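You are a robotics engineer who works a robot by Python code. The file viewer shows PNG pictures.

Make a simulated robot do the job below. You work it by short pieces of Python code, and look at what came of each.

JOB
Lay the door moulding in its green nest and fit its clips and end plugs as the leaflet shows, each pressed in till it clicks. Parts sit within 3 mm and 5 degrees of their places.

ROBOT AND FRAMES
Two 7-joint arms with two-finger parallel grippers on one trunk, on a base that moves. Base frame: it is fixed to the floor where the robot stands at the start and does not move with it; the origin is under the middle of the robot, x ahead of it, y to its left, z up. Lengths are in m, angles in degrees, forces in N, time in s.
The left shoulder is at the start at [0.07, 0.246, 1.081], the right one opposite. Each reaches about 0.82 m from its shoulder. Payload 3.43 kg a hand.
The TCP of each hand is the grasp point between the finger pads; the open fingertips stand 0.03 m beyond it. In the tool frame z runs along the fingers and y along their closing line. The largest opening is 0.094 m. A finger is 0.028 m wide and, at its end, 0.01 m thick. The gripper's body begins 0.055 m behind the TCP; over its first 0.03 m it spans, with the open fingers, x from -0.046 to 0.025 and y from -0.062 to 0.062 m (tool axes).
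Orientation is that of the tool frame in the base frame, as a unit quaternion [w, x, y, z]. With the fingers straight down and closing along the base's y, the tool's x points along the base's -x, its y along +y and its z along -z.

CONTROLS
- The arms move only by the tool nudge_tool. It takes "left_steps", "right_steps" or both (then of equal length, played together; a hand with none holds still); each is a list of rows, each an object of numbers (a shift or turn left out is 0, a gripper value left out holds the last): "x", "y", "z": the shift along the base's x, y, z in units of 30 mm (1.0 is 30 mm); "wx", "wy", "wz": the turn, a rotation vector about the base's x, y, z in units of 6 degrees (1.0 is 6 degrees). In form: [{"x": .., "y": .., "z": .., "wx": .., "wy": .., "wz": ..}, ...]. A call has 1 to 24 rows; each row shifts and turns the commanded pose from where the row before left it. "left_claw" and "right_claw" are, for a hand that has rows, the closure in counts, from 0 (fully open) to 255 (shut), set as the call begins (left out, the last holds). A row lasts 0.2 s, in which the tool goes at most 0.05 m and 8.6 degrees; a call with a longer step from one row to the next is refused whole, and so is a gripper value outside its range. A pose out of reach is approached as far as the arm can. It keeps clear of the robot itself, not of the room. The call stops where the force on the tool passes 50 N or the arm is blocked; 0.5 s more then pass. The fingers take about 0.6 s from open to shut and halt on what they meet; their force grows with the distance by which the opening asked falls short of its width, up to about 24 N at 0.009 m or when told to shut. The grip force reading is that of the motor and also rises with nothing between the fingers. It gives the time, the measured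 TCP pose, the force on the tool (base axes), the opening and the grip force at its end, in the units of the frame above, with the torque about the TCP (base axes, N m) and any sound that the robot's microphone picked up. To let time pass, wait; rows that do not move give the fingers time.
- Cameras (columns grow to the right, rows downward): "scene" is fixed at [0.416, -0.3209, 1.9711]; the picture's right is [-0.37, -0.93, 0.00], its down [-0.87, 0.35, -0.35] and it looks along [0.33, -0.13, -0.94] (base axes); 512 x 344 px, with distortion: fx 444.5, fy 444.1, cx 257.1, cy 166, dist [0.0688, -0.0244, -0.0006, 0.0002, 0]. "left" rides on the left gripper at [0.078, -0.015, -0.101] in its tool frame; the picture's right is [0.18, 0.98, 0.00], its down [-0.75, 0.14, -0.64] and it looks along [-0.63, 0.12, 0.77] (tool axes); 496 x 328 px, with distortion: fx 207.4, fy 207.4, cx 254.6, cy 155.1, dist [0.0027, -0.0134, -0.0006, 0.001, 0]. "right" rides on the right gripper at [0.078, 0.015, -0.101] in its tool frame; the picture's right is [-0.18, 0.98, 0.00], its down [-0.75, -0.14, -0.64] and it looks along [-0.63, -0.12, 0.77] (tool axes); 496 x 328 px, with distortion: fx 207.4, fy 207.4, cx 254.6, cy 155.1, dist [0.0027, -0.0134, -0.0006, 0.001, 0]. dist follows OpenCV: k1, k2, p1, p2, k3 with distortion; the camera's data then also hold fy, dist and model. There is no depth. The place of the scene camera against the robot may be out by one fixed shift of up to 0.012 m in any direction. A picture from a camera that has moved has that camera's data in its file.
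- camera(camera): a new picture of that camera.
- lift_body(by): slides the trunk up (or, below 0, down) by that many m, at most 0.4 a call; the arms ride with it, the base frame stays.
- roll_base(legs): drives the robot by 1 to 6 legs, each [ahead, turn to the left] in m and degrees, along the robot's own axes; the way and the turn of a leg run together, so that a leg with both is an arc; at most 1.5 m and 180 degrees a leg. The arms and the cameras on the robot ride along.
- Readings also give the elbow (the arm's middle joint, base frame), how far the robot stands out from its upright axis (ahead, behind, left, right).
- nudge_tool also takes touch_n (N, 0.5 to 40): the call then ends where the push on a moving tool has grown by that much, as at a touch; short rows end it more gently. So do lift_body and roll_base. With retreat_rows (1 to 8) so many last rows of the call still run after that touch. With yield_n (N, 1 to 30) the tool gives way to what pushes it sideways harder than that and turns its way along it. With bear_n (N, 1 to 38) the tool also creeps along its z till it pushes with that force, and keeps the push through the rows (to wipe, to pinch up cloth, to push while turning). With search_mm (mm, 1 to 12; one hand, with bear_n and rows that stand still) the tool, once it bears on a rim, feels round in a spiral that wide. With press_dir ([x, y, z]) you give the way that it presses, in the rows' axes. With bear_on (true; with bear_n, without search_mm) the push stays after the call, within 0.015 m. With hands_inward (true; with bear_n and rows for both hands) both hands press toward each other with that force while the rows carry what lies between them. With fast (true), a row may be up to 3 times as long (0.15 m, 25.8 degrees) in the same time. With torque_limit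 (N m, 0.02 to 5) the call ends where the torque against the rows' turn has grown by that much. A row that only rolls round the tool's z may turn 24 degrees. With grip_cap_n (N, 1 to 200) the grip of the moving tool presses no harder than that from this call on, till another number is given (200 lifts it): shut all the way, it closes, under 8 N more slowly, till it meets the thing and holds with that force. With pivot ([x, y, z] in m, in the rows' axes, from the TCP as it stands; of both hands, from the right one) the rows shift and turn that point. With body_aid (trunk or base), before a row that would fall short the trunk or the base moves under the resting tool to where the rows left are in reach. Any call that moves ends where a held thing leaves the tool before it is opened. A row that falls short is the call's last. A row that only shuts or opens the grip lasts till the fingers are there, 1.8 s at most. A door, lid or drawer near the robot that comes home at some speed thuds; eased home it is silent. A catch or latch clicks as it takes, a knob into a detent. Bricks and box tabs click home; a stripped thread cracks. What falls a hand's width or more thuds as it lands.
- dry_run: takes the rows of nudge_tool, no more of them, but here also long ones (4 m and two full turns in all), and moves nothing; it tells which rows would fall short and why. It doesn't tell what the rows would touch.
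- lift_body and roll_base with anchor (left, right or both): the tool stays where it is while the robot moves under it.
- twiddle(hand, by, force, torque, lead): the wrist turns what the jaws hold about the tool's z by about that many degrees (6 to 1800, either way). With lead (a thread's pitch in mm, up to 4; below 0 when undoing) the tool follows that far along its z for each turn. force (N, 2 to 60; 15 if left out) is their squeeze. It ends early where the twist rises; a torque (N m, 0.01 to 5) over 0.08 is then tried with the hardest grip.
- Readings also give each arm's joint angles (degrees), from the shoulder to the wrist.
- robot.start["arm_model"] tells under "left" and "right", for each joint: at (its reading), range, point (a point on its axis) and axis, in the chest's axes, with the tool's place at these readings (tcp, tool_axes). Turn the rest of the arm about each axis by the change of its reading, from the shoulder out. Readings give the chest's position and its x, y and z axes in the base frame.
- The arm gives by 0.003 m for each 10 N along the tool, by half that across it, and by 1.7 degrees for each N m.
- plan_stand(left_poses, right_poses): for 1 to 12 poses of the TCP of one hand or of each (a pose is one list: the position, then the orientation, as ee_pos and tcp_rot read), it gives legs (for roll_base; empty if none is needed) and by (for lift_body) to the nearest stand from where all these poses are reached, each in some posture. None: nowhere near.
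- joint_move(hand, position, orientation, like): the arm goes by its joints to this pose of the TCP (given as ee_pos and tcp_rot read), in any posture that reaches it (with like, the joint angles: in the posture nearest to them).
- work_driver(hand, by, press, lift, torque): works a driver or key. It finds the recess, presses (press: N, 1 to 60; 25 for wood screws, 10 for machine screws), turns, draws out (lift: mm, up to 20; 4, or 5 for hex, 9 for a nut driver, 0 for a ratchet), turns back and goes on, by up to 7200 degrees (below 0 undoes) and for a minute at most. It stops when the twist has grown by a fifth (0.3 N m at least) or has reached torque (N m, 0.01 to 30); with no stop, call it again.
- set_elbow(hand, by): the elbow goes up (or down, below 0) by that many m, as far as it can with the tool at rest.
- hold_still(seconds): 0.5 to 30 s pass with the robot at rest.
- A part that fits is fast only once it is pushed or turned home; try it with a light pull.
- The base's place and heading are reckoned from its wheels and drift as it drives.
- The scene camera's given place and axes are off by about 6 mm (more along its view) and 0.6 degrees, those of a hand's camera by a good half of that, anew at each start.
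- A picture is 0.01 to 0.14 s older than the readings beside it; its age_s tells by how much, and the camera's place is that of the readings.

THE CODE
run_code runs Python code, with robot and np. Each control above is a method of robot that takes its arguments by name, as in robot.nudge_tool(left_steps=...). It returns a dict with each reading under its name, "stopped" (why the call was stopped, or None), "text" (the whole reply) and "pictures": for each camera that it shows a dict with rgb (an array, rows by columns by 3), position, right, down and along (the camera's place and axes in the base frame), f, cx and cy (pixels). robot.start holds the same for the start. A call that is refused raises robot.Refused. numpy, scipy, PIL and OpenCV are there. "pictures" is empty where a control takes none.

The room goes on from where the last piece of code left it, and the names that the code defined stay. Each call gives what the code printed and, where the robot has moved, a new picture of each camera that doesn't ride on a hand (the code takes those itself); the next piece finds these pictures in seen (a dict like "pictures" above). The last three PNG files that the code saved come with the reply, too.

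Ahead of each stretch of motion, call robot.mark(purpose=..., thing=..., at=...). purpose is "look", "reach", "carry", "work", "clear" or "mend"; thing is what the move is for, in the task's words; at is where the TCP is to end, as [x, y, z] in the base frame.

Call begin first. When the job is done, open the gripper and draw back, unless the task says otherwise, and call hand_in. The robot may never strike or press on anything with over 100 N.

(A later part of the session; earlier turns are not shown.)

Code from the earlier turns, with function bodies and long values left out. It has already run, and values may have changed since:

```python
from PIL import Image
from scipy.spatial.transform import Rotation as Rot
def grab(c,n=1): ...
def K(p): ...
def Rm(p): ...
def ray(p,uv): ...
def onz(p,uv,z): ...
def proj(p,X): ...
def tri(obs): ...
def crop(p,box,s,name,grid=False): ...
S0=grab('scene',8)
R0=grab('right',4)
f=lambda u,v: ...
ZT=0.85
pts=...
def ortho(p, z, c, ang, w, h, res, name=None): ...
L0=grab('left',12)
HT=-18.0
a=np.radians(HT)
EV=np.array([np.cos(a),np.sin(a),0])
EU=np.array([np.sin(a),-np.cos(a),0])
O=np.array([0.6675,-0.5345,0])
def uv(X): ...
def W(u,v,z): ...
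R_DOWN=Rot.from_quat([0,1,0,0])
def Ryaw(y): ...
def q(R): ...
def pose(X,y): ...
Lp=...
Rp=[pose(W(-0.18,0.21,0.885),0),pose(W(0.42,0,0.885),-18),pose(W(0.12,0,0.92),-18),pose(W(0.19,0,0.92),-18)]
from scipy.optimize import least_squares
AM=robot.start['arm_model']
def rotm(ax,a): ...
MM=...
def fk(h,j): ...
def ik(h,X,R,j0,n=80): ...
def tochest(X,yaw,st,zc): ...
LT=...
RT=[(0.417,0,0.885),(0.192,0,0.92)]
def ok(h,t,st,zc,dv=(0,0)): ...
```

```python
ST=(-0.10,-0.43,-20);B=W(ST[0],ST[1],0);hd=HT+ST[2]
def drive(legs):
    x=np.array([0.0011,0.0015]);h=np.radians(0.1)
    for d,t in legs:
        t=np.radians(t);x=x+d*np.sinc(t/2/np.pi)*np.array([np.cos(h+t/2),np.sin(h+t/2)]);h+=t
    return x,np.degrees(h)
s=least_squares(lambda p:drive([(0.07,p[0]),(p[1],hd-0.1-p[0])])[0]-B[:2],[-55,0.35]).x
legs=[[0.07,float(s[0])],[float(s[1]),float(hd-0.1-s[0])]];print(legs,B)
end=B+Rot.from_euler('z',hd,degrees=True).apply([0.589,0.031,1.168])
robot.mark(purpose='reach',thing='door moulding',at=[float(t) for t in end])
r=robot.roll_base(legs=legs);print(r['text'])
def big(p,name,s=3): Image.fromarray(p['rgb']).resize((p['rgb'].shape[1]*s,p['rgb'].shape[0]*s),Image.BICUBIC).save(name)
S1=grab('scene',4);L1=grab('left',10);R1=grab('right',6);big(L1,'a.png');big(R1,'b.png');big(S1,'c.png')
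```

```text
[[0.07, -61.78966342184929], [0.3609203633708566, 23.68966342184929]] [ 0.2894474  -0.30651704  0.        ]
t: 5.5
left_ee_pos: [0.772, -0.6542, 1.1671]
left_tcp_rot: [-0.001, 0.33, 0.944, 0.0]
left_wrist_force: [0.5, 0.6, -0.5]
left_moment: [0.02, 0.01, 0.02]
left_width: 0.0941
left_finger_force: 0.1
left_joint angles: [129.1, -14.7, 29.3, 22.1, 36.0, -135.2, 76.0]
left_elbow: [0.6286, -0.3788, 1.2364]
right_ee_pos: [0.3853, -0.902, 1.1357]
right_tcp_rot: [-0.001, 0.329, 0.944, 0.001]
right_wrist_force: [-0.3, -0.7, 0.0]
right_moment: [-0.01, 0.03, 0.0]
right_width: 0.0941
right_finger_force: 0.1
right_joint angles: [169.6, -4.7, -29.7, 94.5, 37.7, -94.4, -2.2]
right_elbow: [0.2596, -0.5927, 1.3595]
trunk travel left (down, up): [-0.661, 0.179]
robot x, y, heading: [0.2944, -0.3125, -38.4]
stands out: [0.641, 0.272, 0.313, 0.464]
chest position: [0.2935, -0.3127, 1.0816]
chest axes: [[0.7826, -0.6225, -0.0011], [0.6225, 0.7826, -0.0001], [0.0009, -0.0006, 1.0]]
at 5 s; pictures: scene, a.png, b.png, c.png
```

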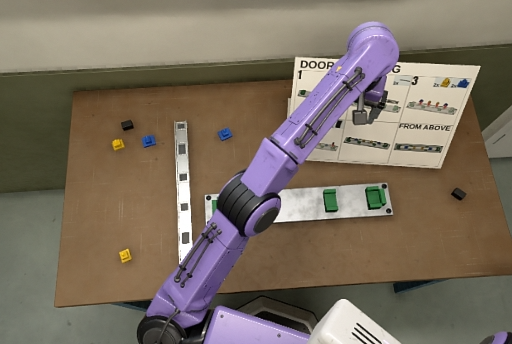

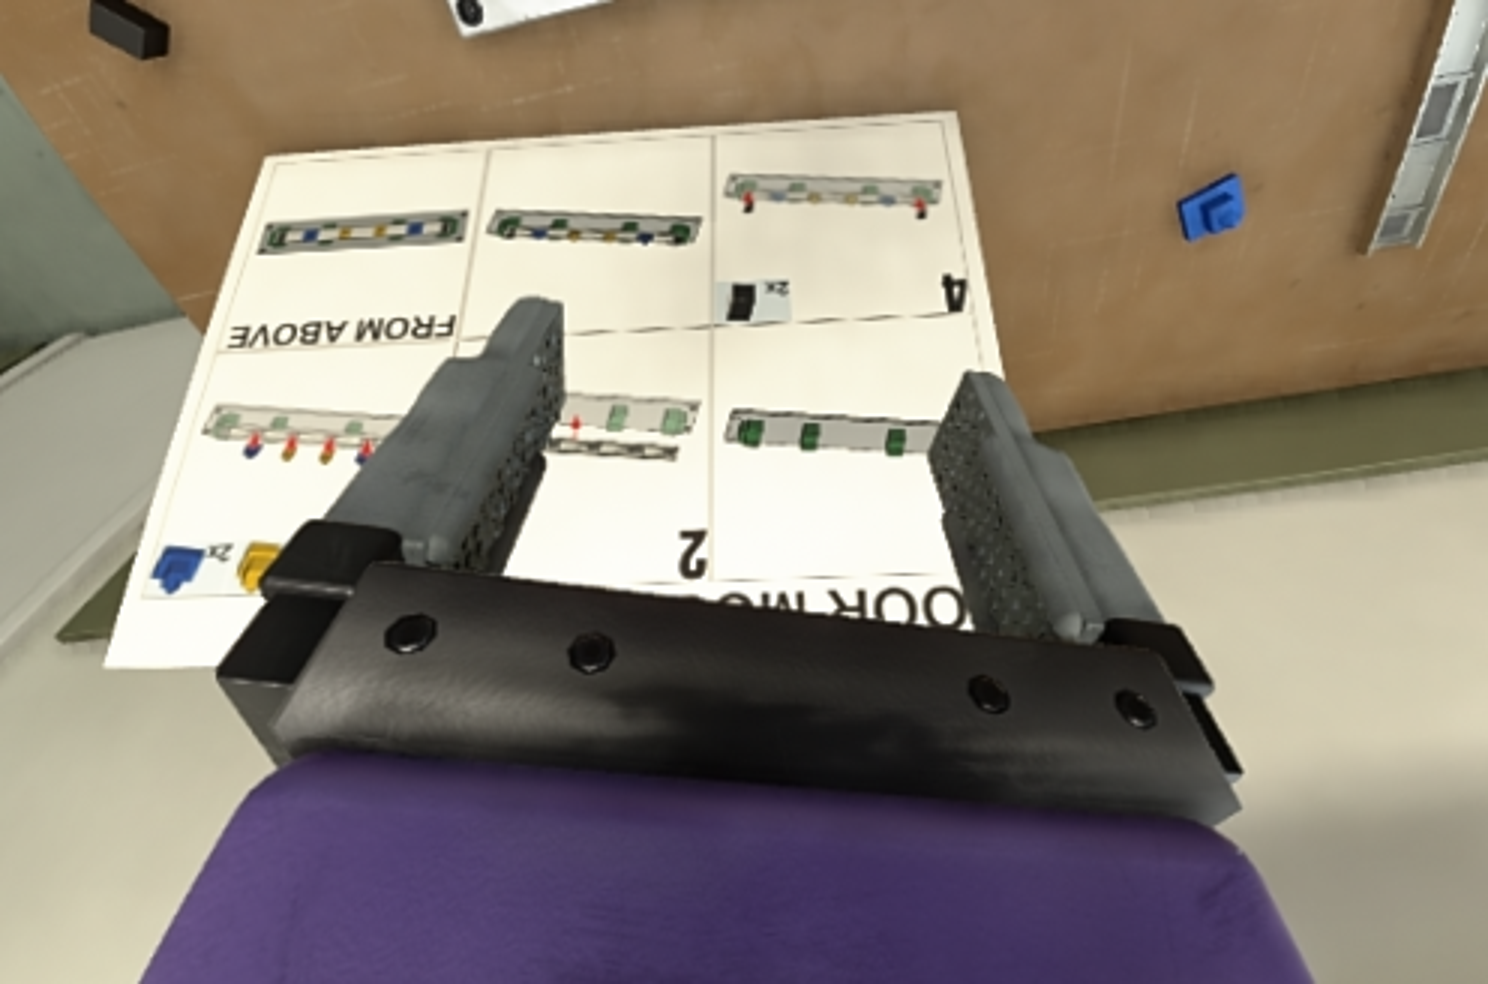

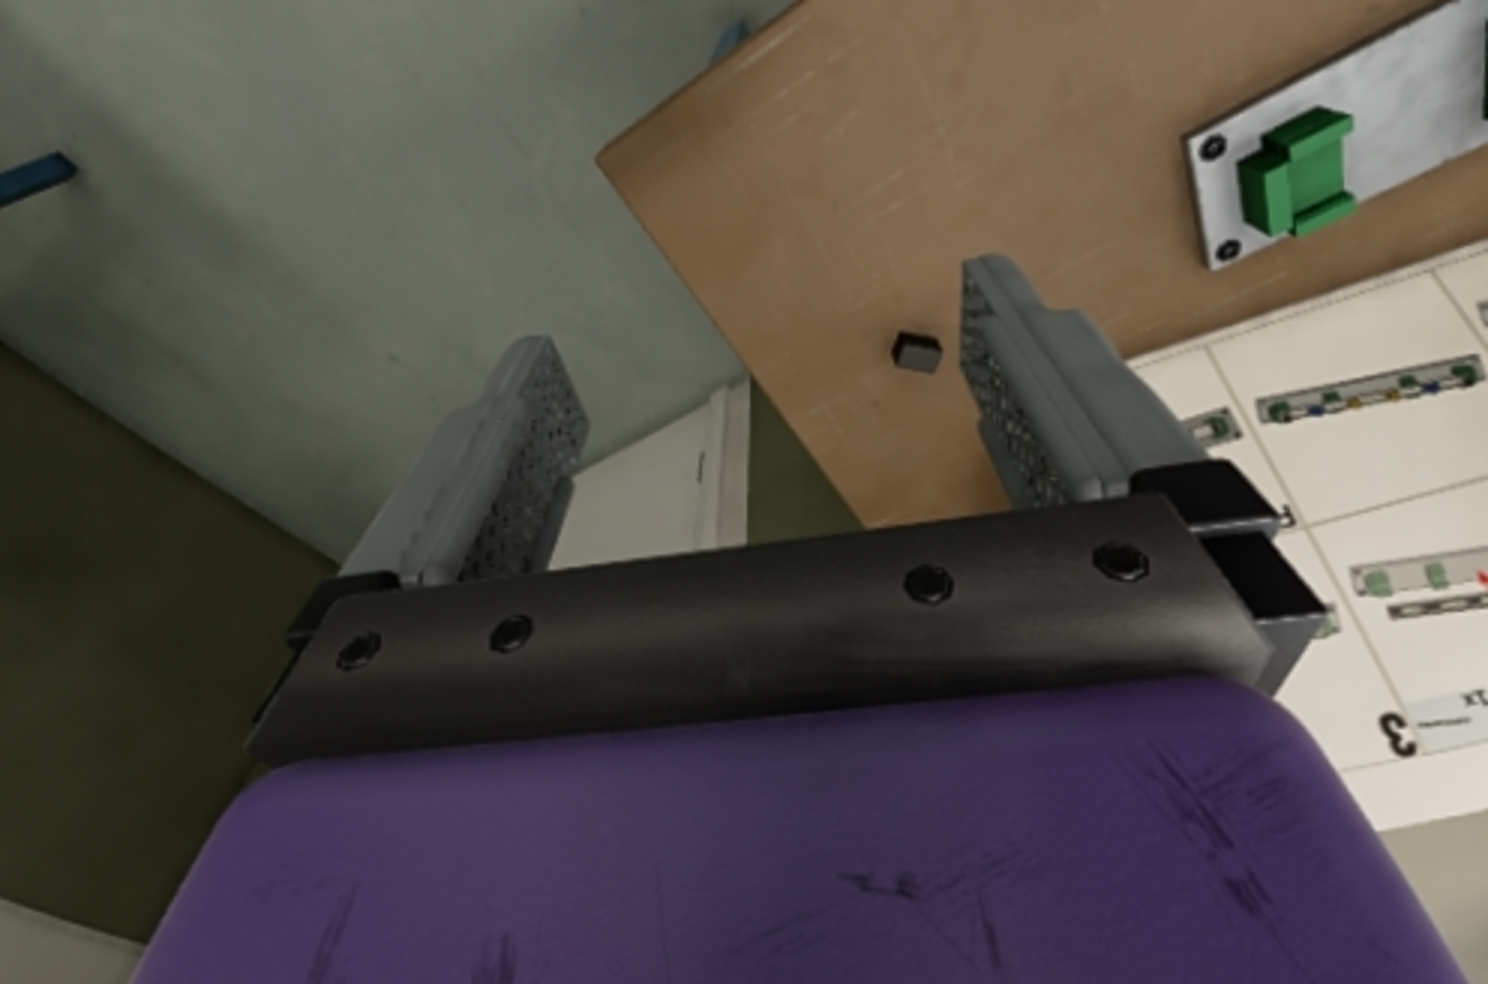

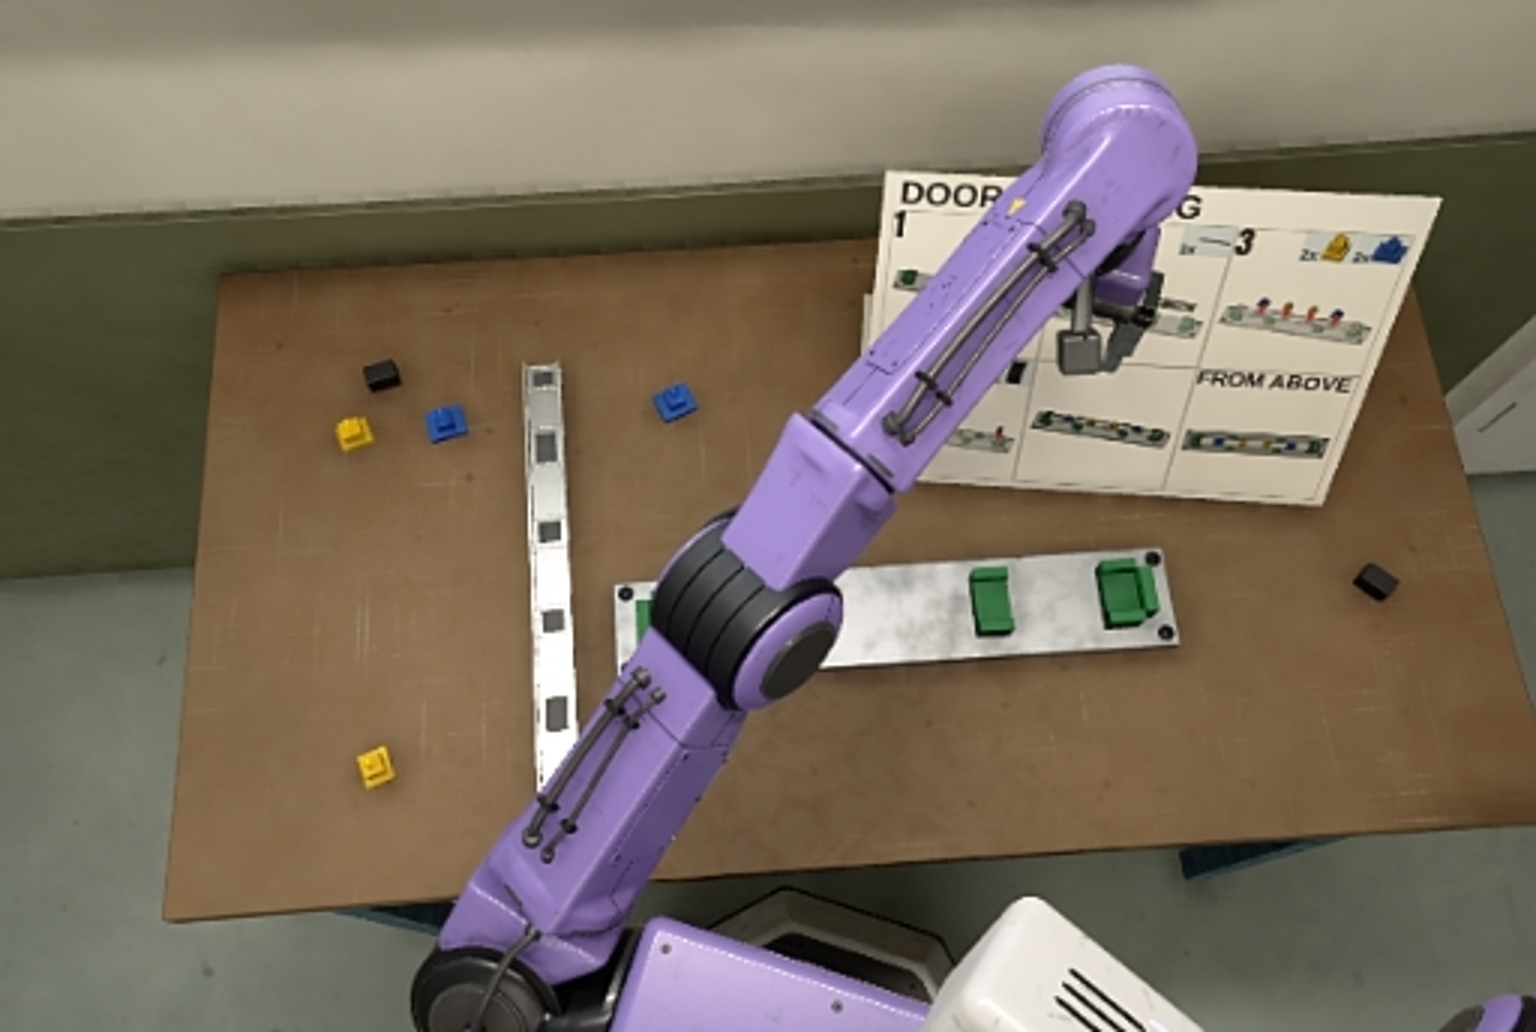

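```python
crop(L1,(70,45,330,120),7,'a.png').rotate(180).save('a.png')
crop(L1,(380,0,496,95),12,'b.png').rotate(180).save('b.png')
crop(R1,(285,20,496,150),8,'c.png').rotate(180).save('c.png')
```

```text
at 5 s; pictures: a.png, b.png, c.png
```

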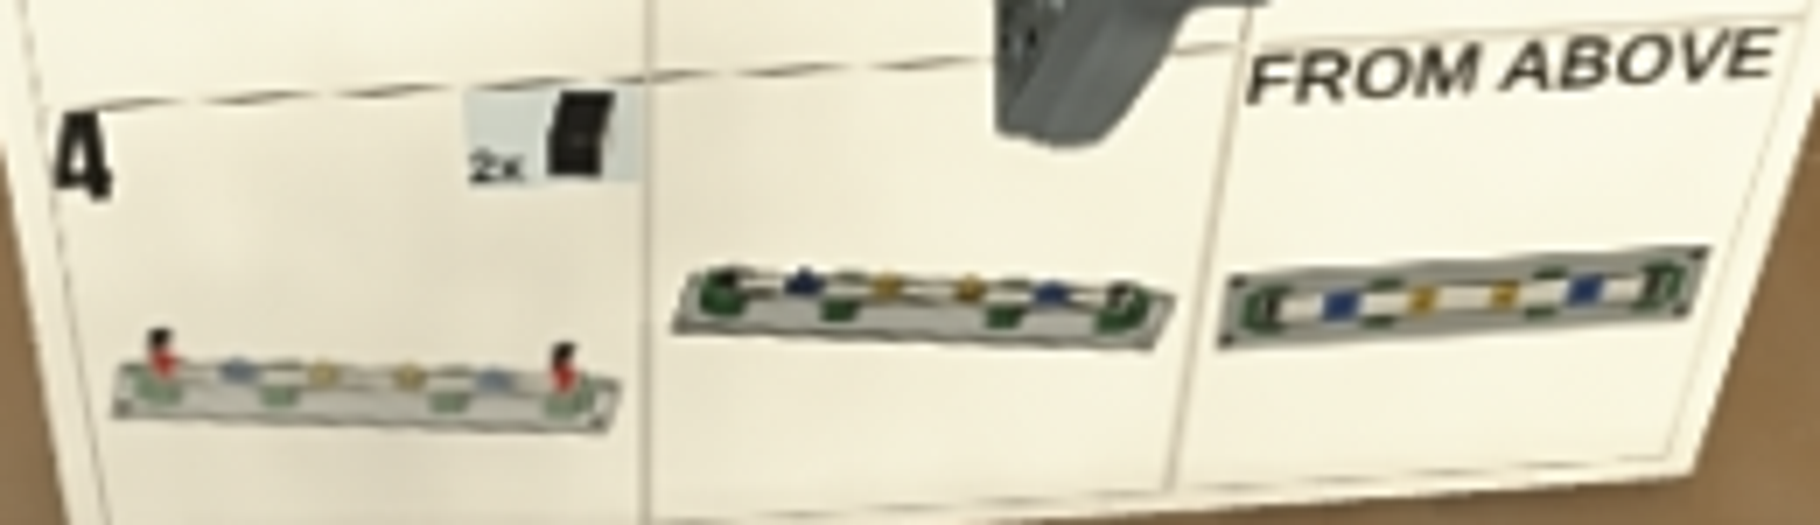

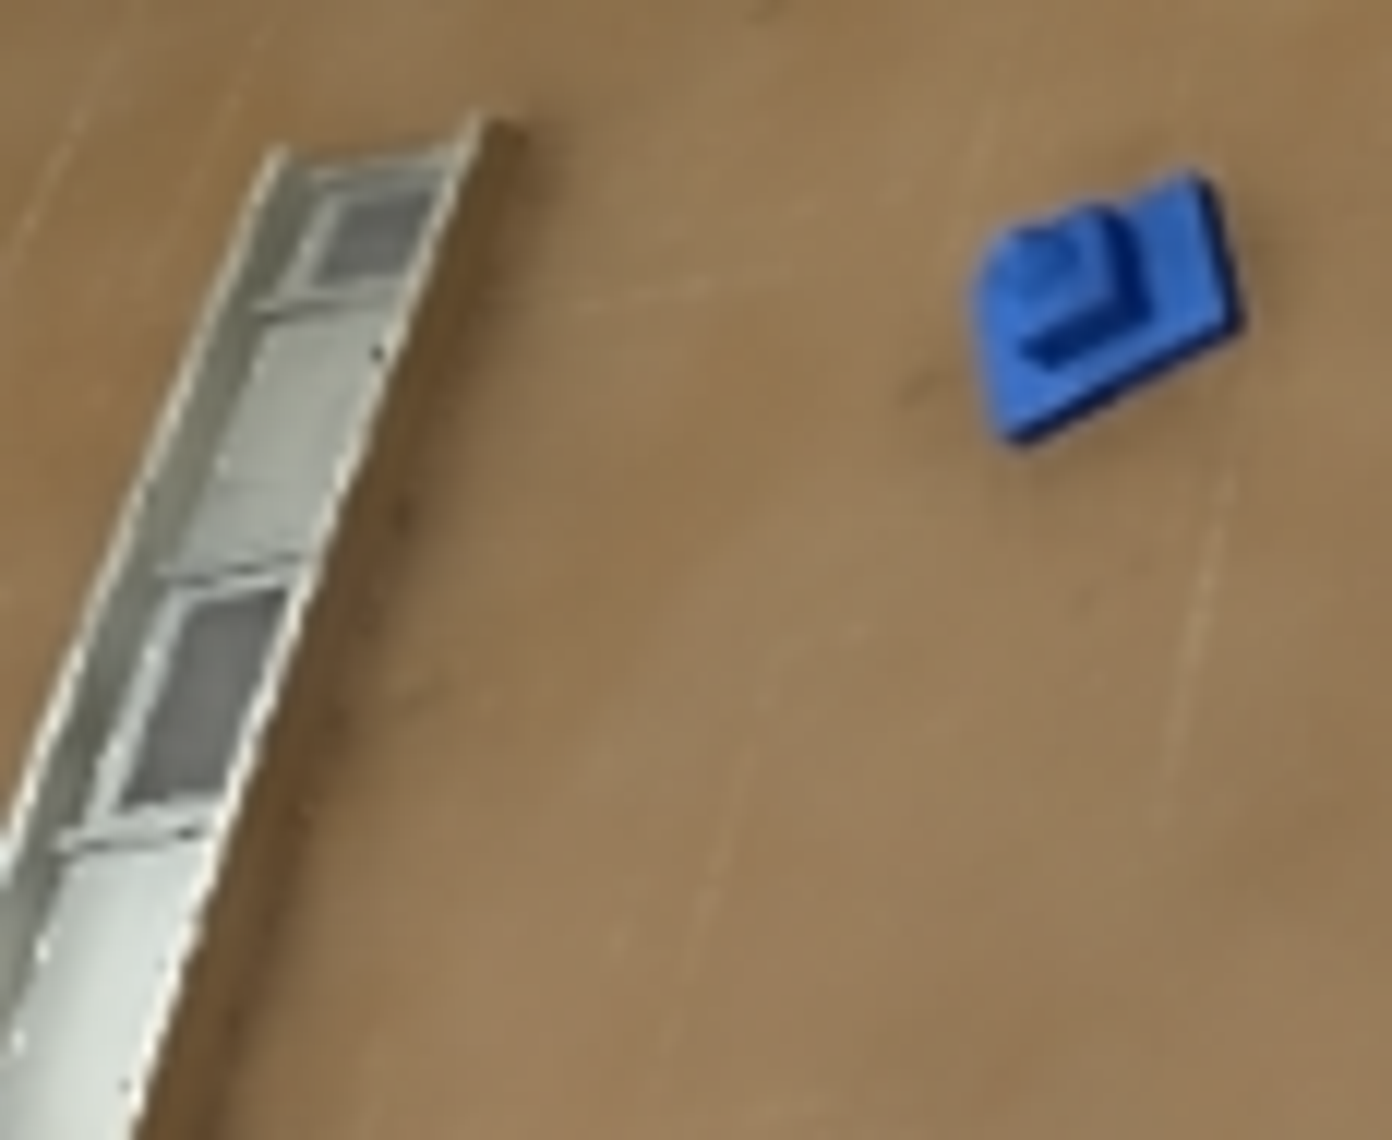

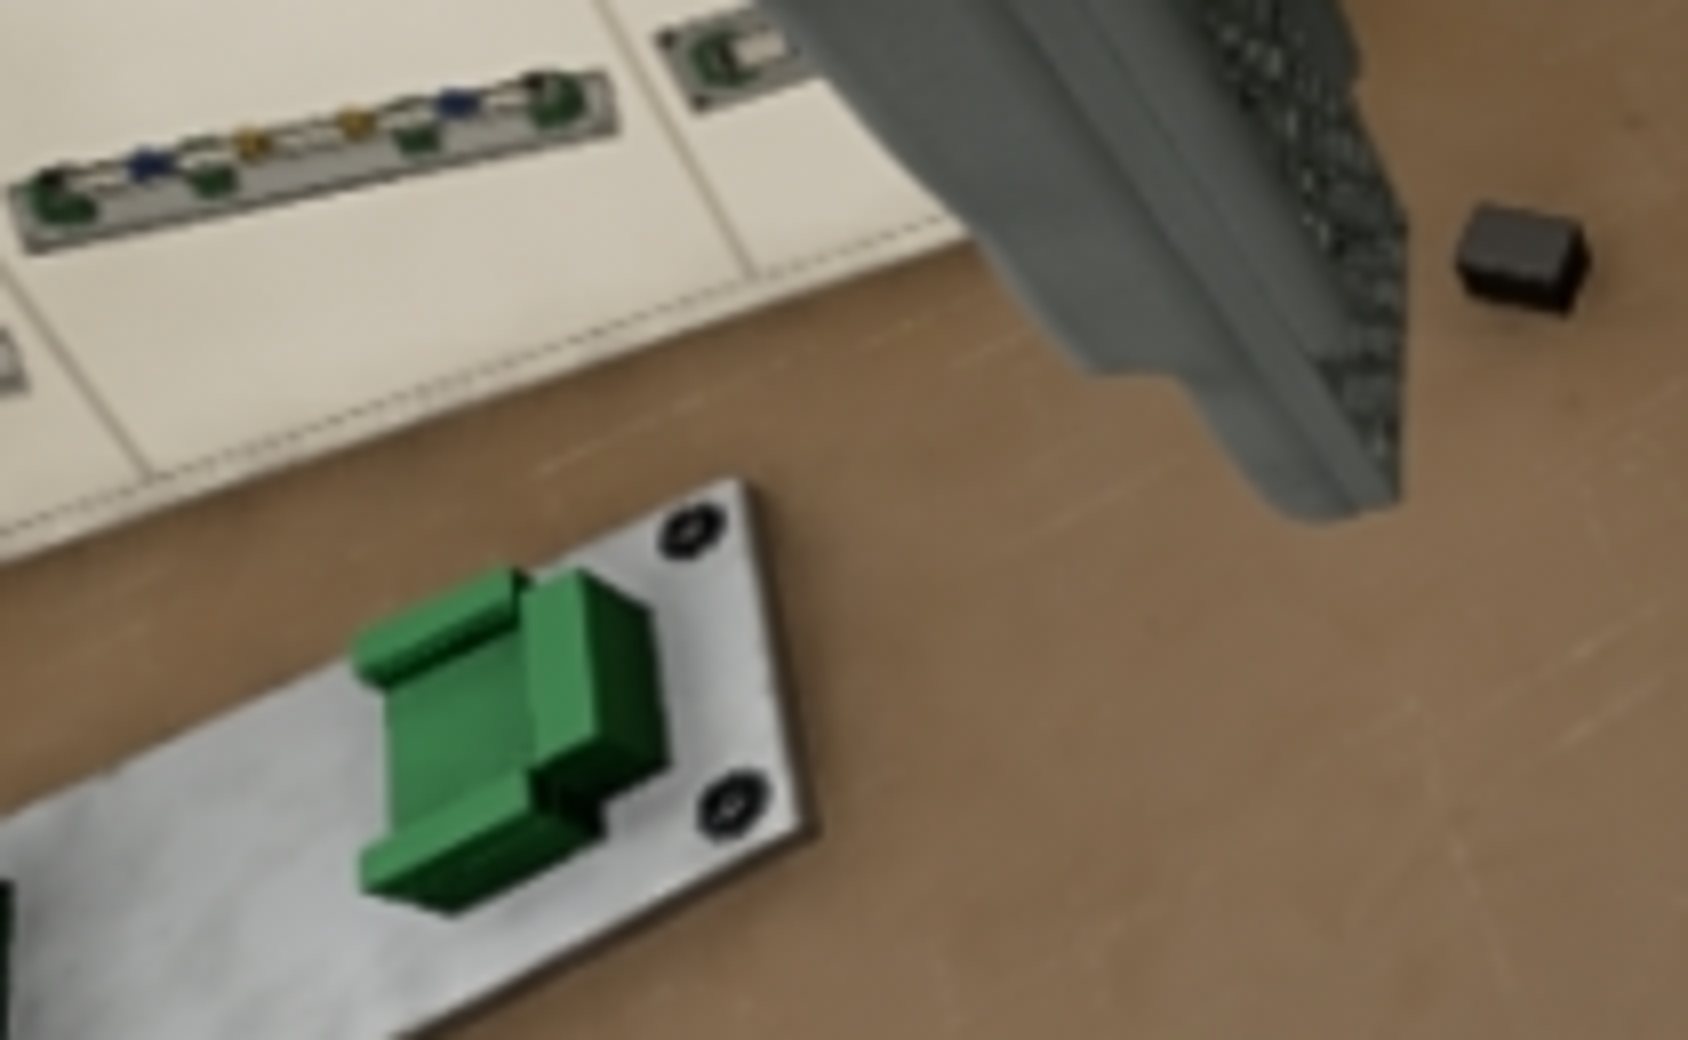

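```python
def Rq(qw): return Rot.from_quat([qw[1],qw[2],qw[3],qw[0]])
for i in range(3):
    rr=robot.camera(camera='left');p=rr['pictures']['left']
    print(rr.keys(),p['position'],p['along'])
print(rr['text'])
for h,p in [('left',L1),('right',R1)]:
    R=Rq(r[h+'_tcp_rot']).as_matrix();print(r[h+'_ee_pos'],r[h+'_tcp_rot'],R.T@(p['position']-r[h+'_ee_pos']),(Rm(p)@R).round(4))
    C=np.array(r['chest axes']).T;x,Rr,_,_=fk(h,r[h+'_joint angles']);print('fk',C@x+r['chest position'])
for h,p in [('left',L0),('right',R0)]:
    s=robot.start;R=Rq(s[h+'_tcp_rot']).as_matrix();print(R.T@(p['position']-s[h+'_ee_pos']),(Rm(p)@R).round(4))
```

```text
dict_keys(['stopped', 'text', 'taken', 'pictures']) [ 0.7014 -0.6169  1.2691] [ 0.5682 -0.2997 -0.7665]
dict_keys(['stopped', 'text', 'taken', 'pictures']) [ 0.7014 -0.6169  1.2691] [ 0.5682 -0.2997 -0.7665]
dict_keys(['stopped', 'text', 'taken', 'pictures']) [ 0.7014 -0.6169  1.2691] [ 0.5682 -0.2997 -0.7665]
taken
[0.772, -0.6542, 1.1671] [-0.001, 0.33, 0.944, 0.0] [ 0.07865485 -0.01487595 -0.10184189] [[ 0.1844  0.9829 -0.0018]
 [-0.7523  0.1399 -0.6438]
 [-0.6326  0.1201  0.7652]]
fk [ 0.77158172 -0.65338906  1.16689827]
[0.3853, -0.902, 1.1357] [-0.001, 0.329, 0.944, 0.001] [ 0.07819333  0.01501099 -0.10178273] [[-1.859e-01  9.826e-01  8.000e-04]
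 [-7.522e-01 -1.419e-01 -6.434e-01]
 [-6.320e-01 -1.203e-01  7.654e-01]]
fk [ 0.38514128 -0.8999731   1.13571265]
[ 0.08129495 -0.0134     -0.10142599] [[ 1.846e-01  9.828e-01 -1.000e-04]
 [-7.550e-01  1.418e-01 -6.402e-01]
 [-6.292e-01  1.182e-01  7.681e-01]]
[ 0.0762  0.0147 -0.1021] [[-0.1842  0.9828  0.001 ]
 [-0.7536 -0.1405 -0.6422]
 [-0.631  -0.1191  0.7666]]
at 5 s; pictures: none, as the robot has not moved
```

```python
from scipy.spatial.transform import Slerp
from scipy.interpolate import PchipInterpolator
last=r;LOG=[]
CMD={h:(np.array(r[h+'_ee_pos']),Rq(r[h+'_tcp_rot'])) for h in ['left','right']}
def yawof(R): x=R.as_matrix()[:,0]; return np.degrees(np.arctan2(-x[1],-x[0]))
def uv4(X): X=np.array(X);return np.array([(X-O)@EU,(X-O)@EV,X[2]])
def mkrows(start,wps,step=0.035,rstep=7.0,n=None):
    Ps=[start[0]]+[np.array(w[0],float) for w in wps];Rs=[start[1]]+[w[1] if isinstance(w[1],Rot) else Ryaw(w[1]) for w in wps]
    t=np.r_[0,np.cumsum([max(np.linalg.norm(Ps[i+1]-Ps[i])/step,np.degrees((Rs[i+1]*Rs[i].inv()).magnitude())/rstep,1e-3) for i in range(len(wps))])]
    n=n or int(np.ceil(t[-1]))+(1 if t[-1]>2 else 0)
    w=np.ones(n)
    if n>=4: w[0]=w[-1]=0.5
    tt=np.clip(np.r_[0,np.cumsum(w)]/w.sum()*t[-1],0,t[-1])
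    X=PchipInterpolator(t,np.array([uv4(p) for p in Ps]))(tt);X=np.array([W(*x) for x in X]);RR=Slerp(t,Rot.concatenate(Rs))(tt);rows=[]
    for i in range(n):
        d=(X[i+1]-X[i])/0.03;w_=np.degrees((RR[i+1]*RR[i].inv()).as_rotvec())/6
        rows.append(dict(zip(['x','y','z','wx','wy','wz'],[float(v) for v in np.r_[d,w_]])))
    return rows,(Ps[-1],Rs[-1])
def rep(r,h):
    R=Rq(r[h+'_tcp_rot']);z=R.as_matrix()[:,2];F=np.array(r[h+'_wrist_force'])
    C=np.array(r['chest axes']).T;x=C@fk(h,r[h+'_joint angles'])[0]+r['chest position']
    print(h,'t',r['t'],'uvz',uv4(r[h+'_ee_pos']).round(4),'fk',uv4(x).round(4),'cmd',uv4(CMD[h][0]).round(4),'yaw %.2f'%yawof(R),'tilt',np.degrees([z@EU,z@EV]).round(2),'F',np.round([F@EU,F@EV,F[2]],1),'M',r[h+'_moment'],'w',r[h+'_width'],'g',r[h+'_finger_force'],'stop',r['stopped'],'j',r[h+'_joint angles'],'chestz',r['chest position'][2])
    ex={k:v for k,v in r.items() if k not in robot.start}
    if ex: print(ex)
def go(h,wps,claw=None,step=0.035,rstep=7.0,n=None,dry=False,frm='cmd',**kw):
    global last
    st=CMD[h] if frm=='cmd' else (np.array(last[h+'_ee_pos']),Rq(last[h+'_tcp_rot']))
    rows,end=mkrows(st,wps,step,rstep,n)
    a={h+'_steps':rows}
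    if dry: print(len(rows),robot.dry_run(**a)['text']);return
    if claw is not None:a[h+'_claw']=int(claw)
    last=robot.nudge_tool(**a,**kw);CMD[h]=end;LOG.append((h,end,last));rep(last,h);return last
def claw_for(w): return int(round(255*(1-w/0.094)))
VIEWS={'left':[],'right':[]}
def look(h,n=10,name='a.png'):
    p=grab(h,n);p['r']=last;p['cmd']=CMD[h];VIEWS[h].append(p)
    R=Rq(last[h+'_tcp_rot']).as_matrix();print('view',len(VIEWS[h])-1,'cam in tool',(R.T@(p['position']-last[h+'_ee_pos'])).round(4),'vs cmd',(CMD[h][1].as_matrix().T@(p['position']-CMD[h][0])).round(4))
    big(p,name);return p
look('left');look('right')
go('left',[(W(-0.13,0.03,1.03),-25),(W(-0.295,0.053,0.96),-16),(W(-0.295,0.053,0.885),-16)],dry=True)
robot.mark(purpose='reach',thing='door moulding',at=[float(t) for t in W(-0.295,0.053,0.885)])
go('left',[(W(-0.13,0.05,1.04),-26)])
print(last['text'])
p=look('left')
```

```text
view 0 cam in tool [ 0.0787 -0.0149 -0.1018] vs cmd [ 0.0787 -0.0149 -0.1018]
view 0 cam in tool [ 0.0782  0.015  -0.1018] vs cmd [ 0.0782  0.015  -0.1018]
17 every row is in reach
left t 7.8 uvz [-0.1283  0.0472  1.0411] fk [-0.1302  0.0479  1.0398] cmd [-0.13  0.05  1.04] yaw -26.02 tilt [-0.04  0.46] F [ 0.5  0.3 -0.5] M [0.0, 0.0, 0.01] w 0.0941 g 0.0 stop None j [169.6, 20.3, 20.0, 113.7, -3.6, -76.8, 62.8] chestz 1.08
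{"left joints allow a turn about the tool's z of": [320.0, -110.0]}
t: 7.8
left_ee_pos: [0.752, -0.4271, 1.0411]
left_tcp_rot: [0.004, 0.225, 0.974, 0.0]
left_wrist_force: [0.1, -0.6, -0.5]
left_moment: [0.0, 0.0, 0.01]
left_width: 0.0941
left_finger_force: 0.0
left_joint angles: [169.6, 20.3, 20.0, 113.7, -3.6, -76.8, 62.8]
left_elbow: [0.618, -0.1421, 1.3461]
right_ee_pos: [0.3838, -0.9023, 1.1353]
right_tcp_rot: [0.0, 0.329, 0.944, 0.001]
right_wrist_force: [0.2, -0.9, 0.6]
right_moment: [0.0, 0.0, 0.01]
right_width: 0.0941
right_finger_force: 0.2
right_joint angles: [169.6, -4.7, -29.7, 94.5, 37.7, -94.4, -2.1]
right_elbow: [0.2595, -0.592, 1.3611]
left joints allow a turn about the tool's z of: [320.0, -110.0]
trunk travel left (down, up): [-0.661, 0.179]
robot x, y, heading: [0.2944, -0.3124, -38.4]
stands out: [0.49, 0.272, 0.405, 0.465]
chest position: [0.2926, -0.3132, 1.08]
chest axes: [[0.7827, -0.6223, -0.0001], [0.6223, 0.7827, 0.0006], [-0.0003, -0.0005, 1.0]]
view 1 cam in tool [ 0.0778 -0.0132 -0.101 ] vs cmd [ 0.0811 -0.0155 -0.1015]
at 8 s; pictures: scene, a.png
```

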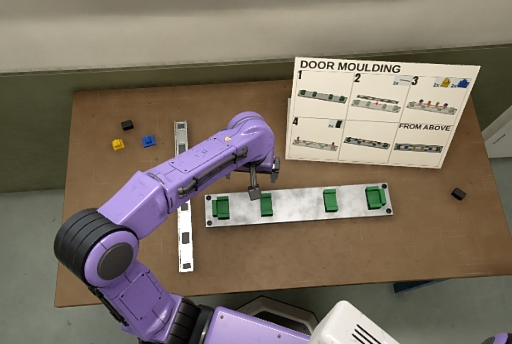

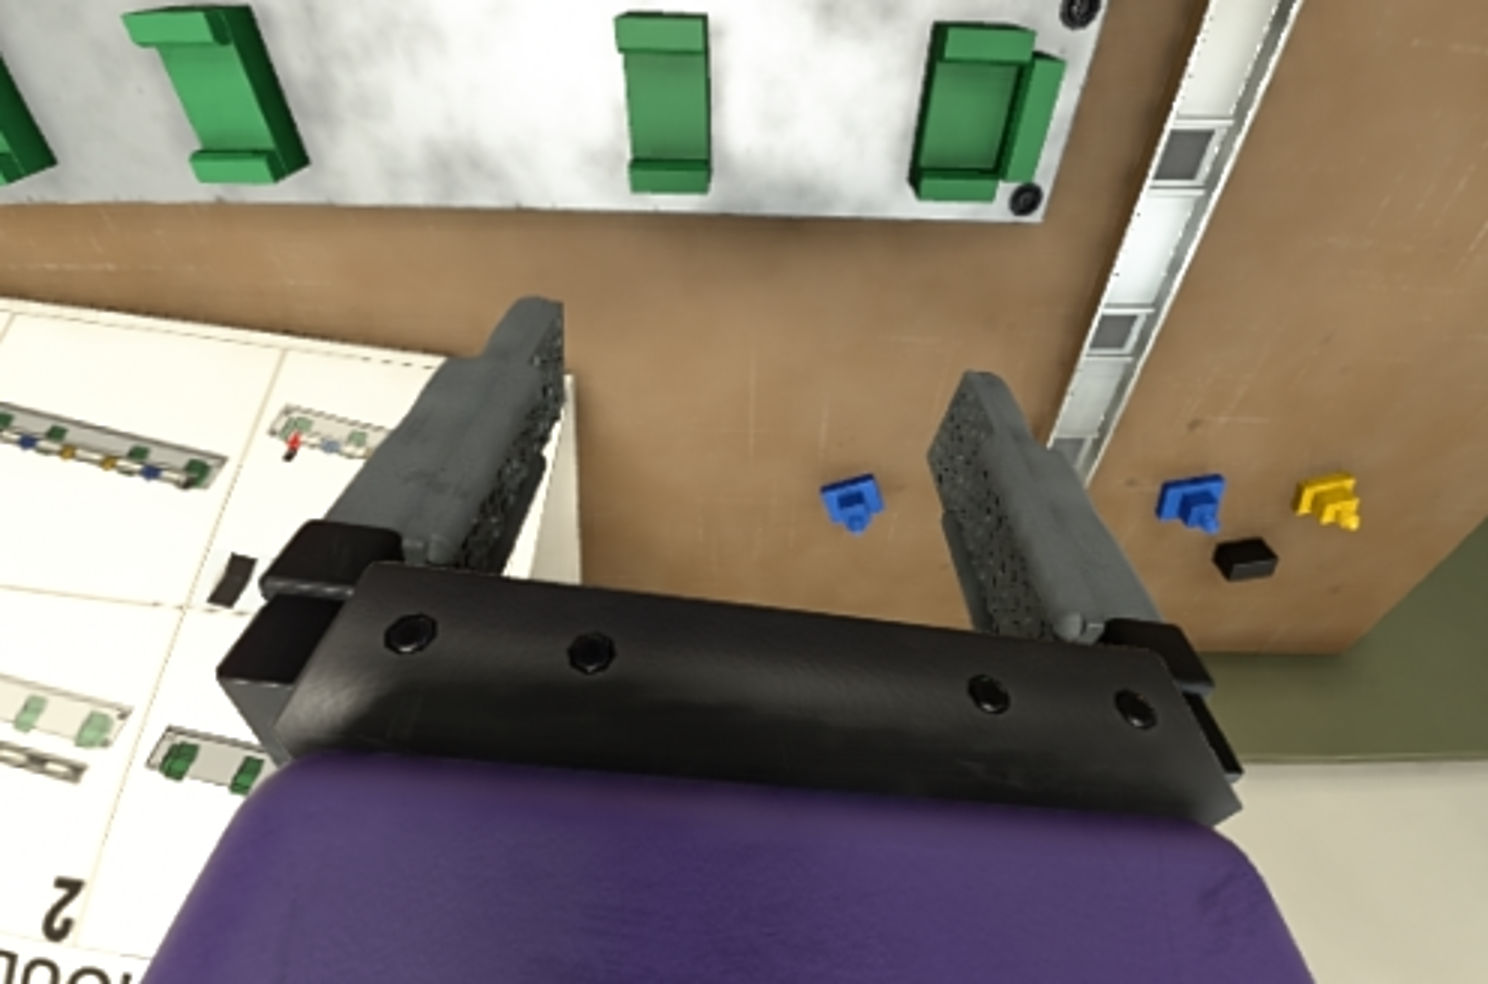

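```python
L2=p
def T(obs):
    X,e=tri(obs);print(uv4(X).round(4),e);return X
T([(L1,f(1212,207)),(L2,f(852,497))])
T([(L1,f(958,111)),(S0,f(857,477))])
T([(L2,f(1024,199)),(S0,f(626,594))])
T([(L2,f(1185,155)),(S0,f(553,620))])
T([(L2,f(1113,332)),(S0,f(549,530))])
T([(L1,f(469,11)),(R1,f(1228,249)),(S0,f(1152,558))])
T([(R1,f(1212,147)),(S0,f(1165,632))])
for z in [0.85,0.86,0.87]:
    print(z,uv4(onz(L2,f(1024,199),z)).round(4),uv4(onz(L2,f(1185,155),z)).round(4),uv4(onz(L2,f(1113,332),z)).round(4))
crop(L2,(290,0,450,130),9,'a.png')
crop(L2,(265,145,465,205),9,'b.png')
crop(L2,(0,0,250,80),7,'c.png')
```

```text
[-0.194   0.2342  0.8544] [array([-0.5, -0.3]), array([0.3, 0.4])]
[-0.0247  0.1388  0.8576] [array([-3.5, -6.9]), array([-2.2, -4.1])]
[-0.2269  0.0296  0.8936] [array([ 1.3, -8.5]), array([-0.3, -3.5])]
[-0.2918  0.0159  0.875 ] [array([ 1.1, -7.9]), array([-0.6, -3.2])]
[-0.2897  0.0897  0.8875] [array([ 2.1, -4. ]), array([ 0.5, -2.1])]
[0.2284 0.0459 0.8556] [array([-2.4, -7.7]), array([-2.7, -0.2]), array([-1.5, -4.4])]
[ 0.2289 -0.0306  0.8662] [array([ 0.3, -3.5]), array([ 0.5, -2. ])]
0.85 [-0.2464  0.0512  0.85  ] [-0.3103  0.0296  0.85  ] [-0.3133  0.1145  0.85  ]
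0.86 [-0.2422  0.0484  0.86  ] [-0.3039  0.0275  0.86  ] [-0.3069  0.1094  0.86  ]
0.87 [-0.2381  0.0455  0.87  ] [-0.2976  0.0254  0.87  ] [-0.3005  0.1044  0.87  ]
at 8 s; pictures: a.png, b.png, c.png
```

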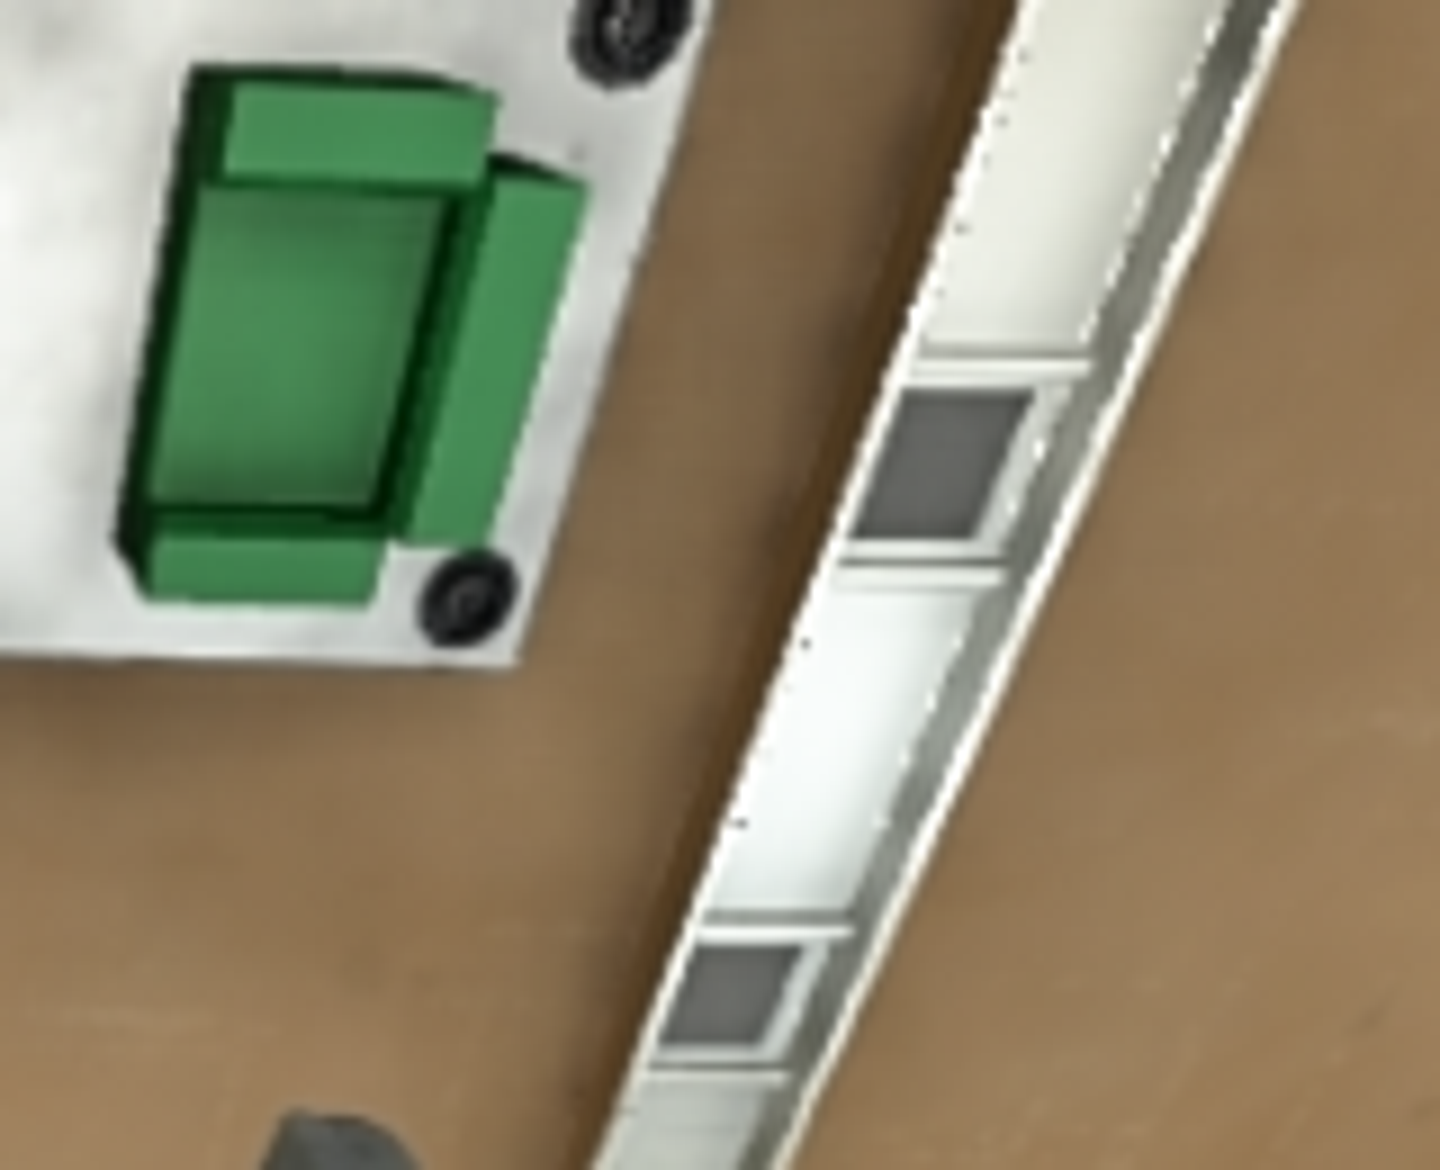

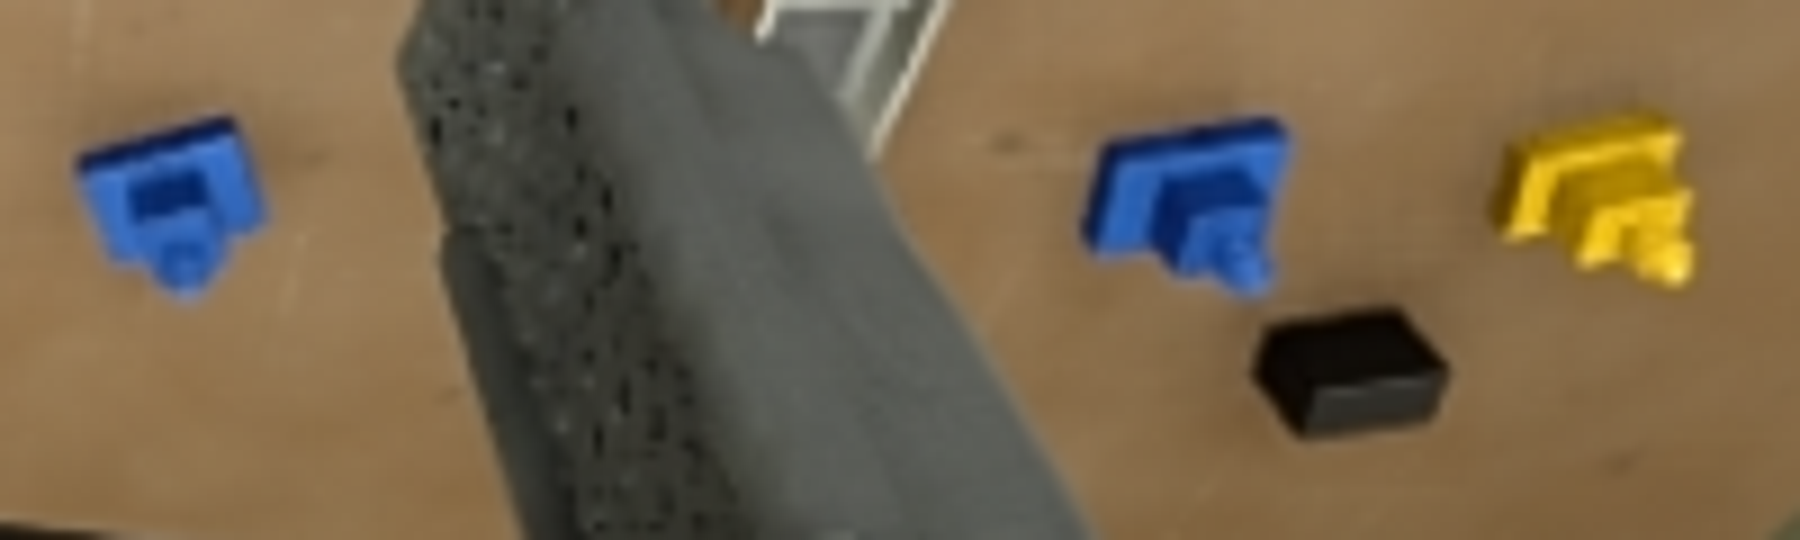

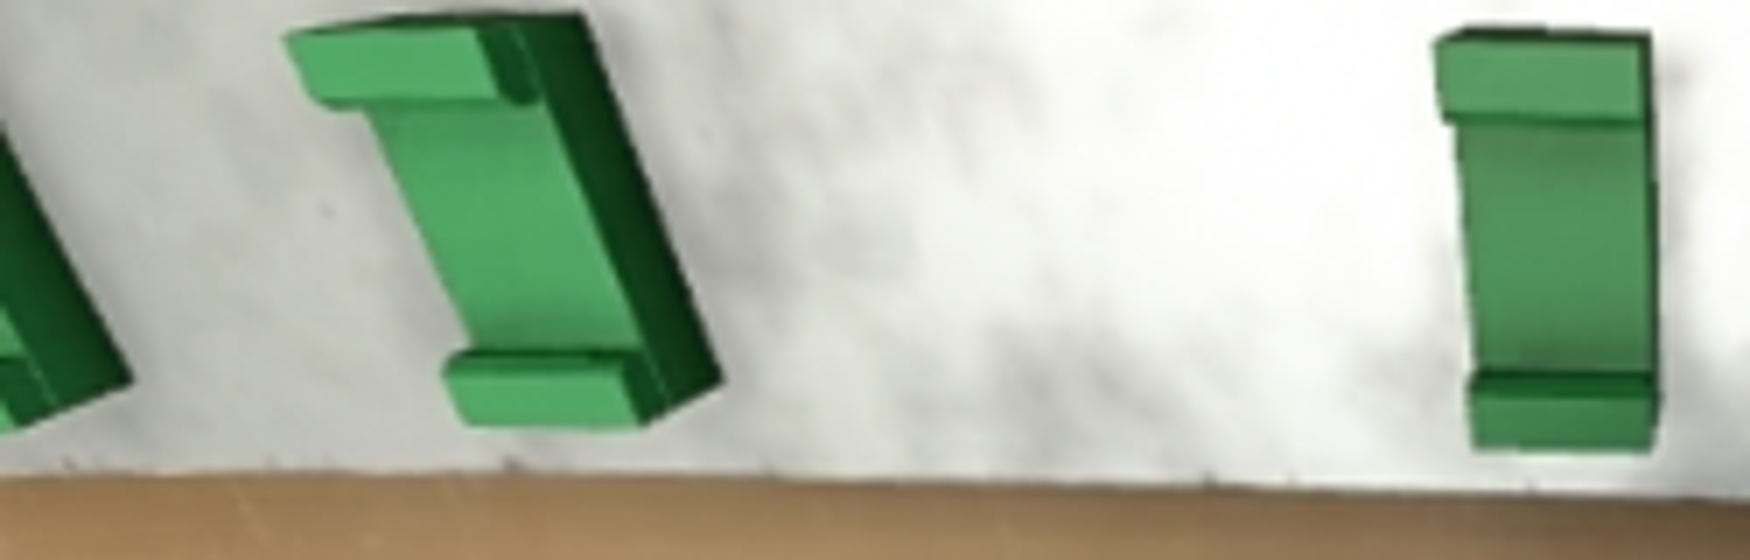

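```python
robot.mark(purpose='reach',thing='door moulding',at=[float(t) for t in W(-0.31,0.070,0.882)])
go('left',[(W(-0.31,0.068,0.95),-16.3)],claw=claw_for(0.062))
L3=look('left')
```

```text
left t 9.7 uvz [-0.3091  0.0669  0.9503] fk [-0.3111  0.0665  0.949 ] cmd [-0.31   0.068  0.95 ] yaw -16.32 tilt [0.3  0.28] F [-0.7  0.9  0.2] M [-0.01, -0.04, 0.0] w 0.0621 g 0.1 stop None j [170.7, 92.6, 21.0, 124.8, -41.3, -125.6, 101.0] chestz 1.0795
{"left joints allow a turn about the tool's z of": [270.0, -70.0]}
view 2 cam in tool [ 0.079  -0.0125 -0.1   ] vs cmd [ 0.0806 -0.0128 -0.1   ]
at 10 s; pictures: scene, a.png
```

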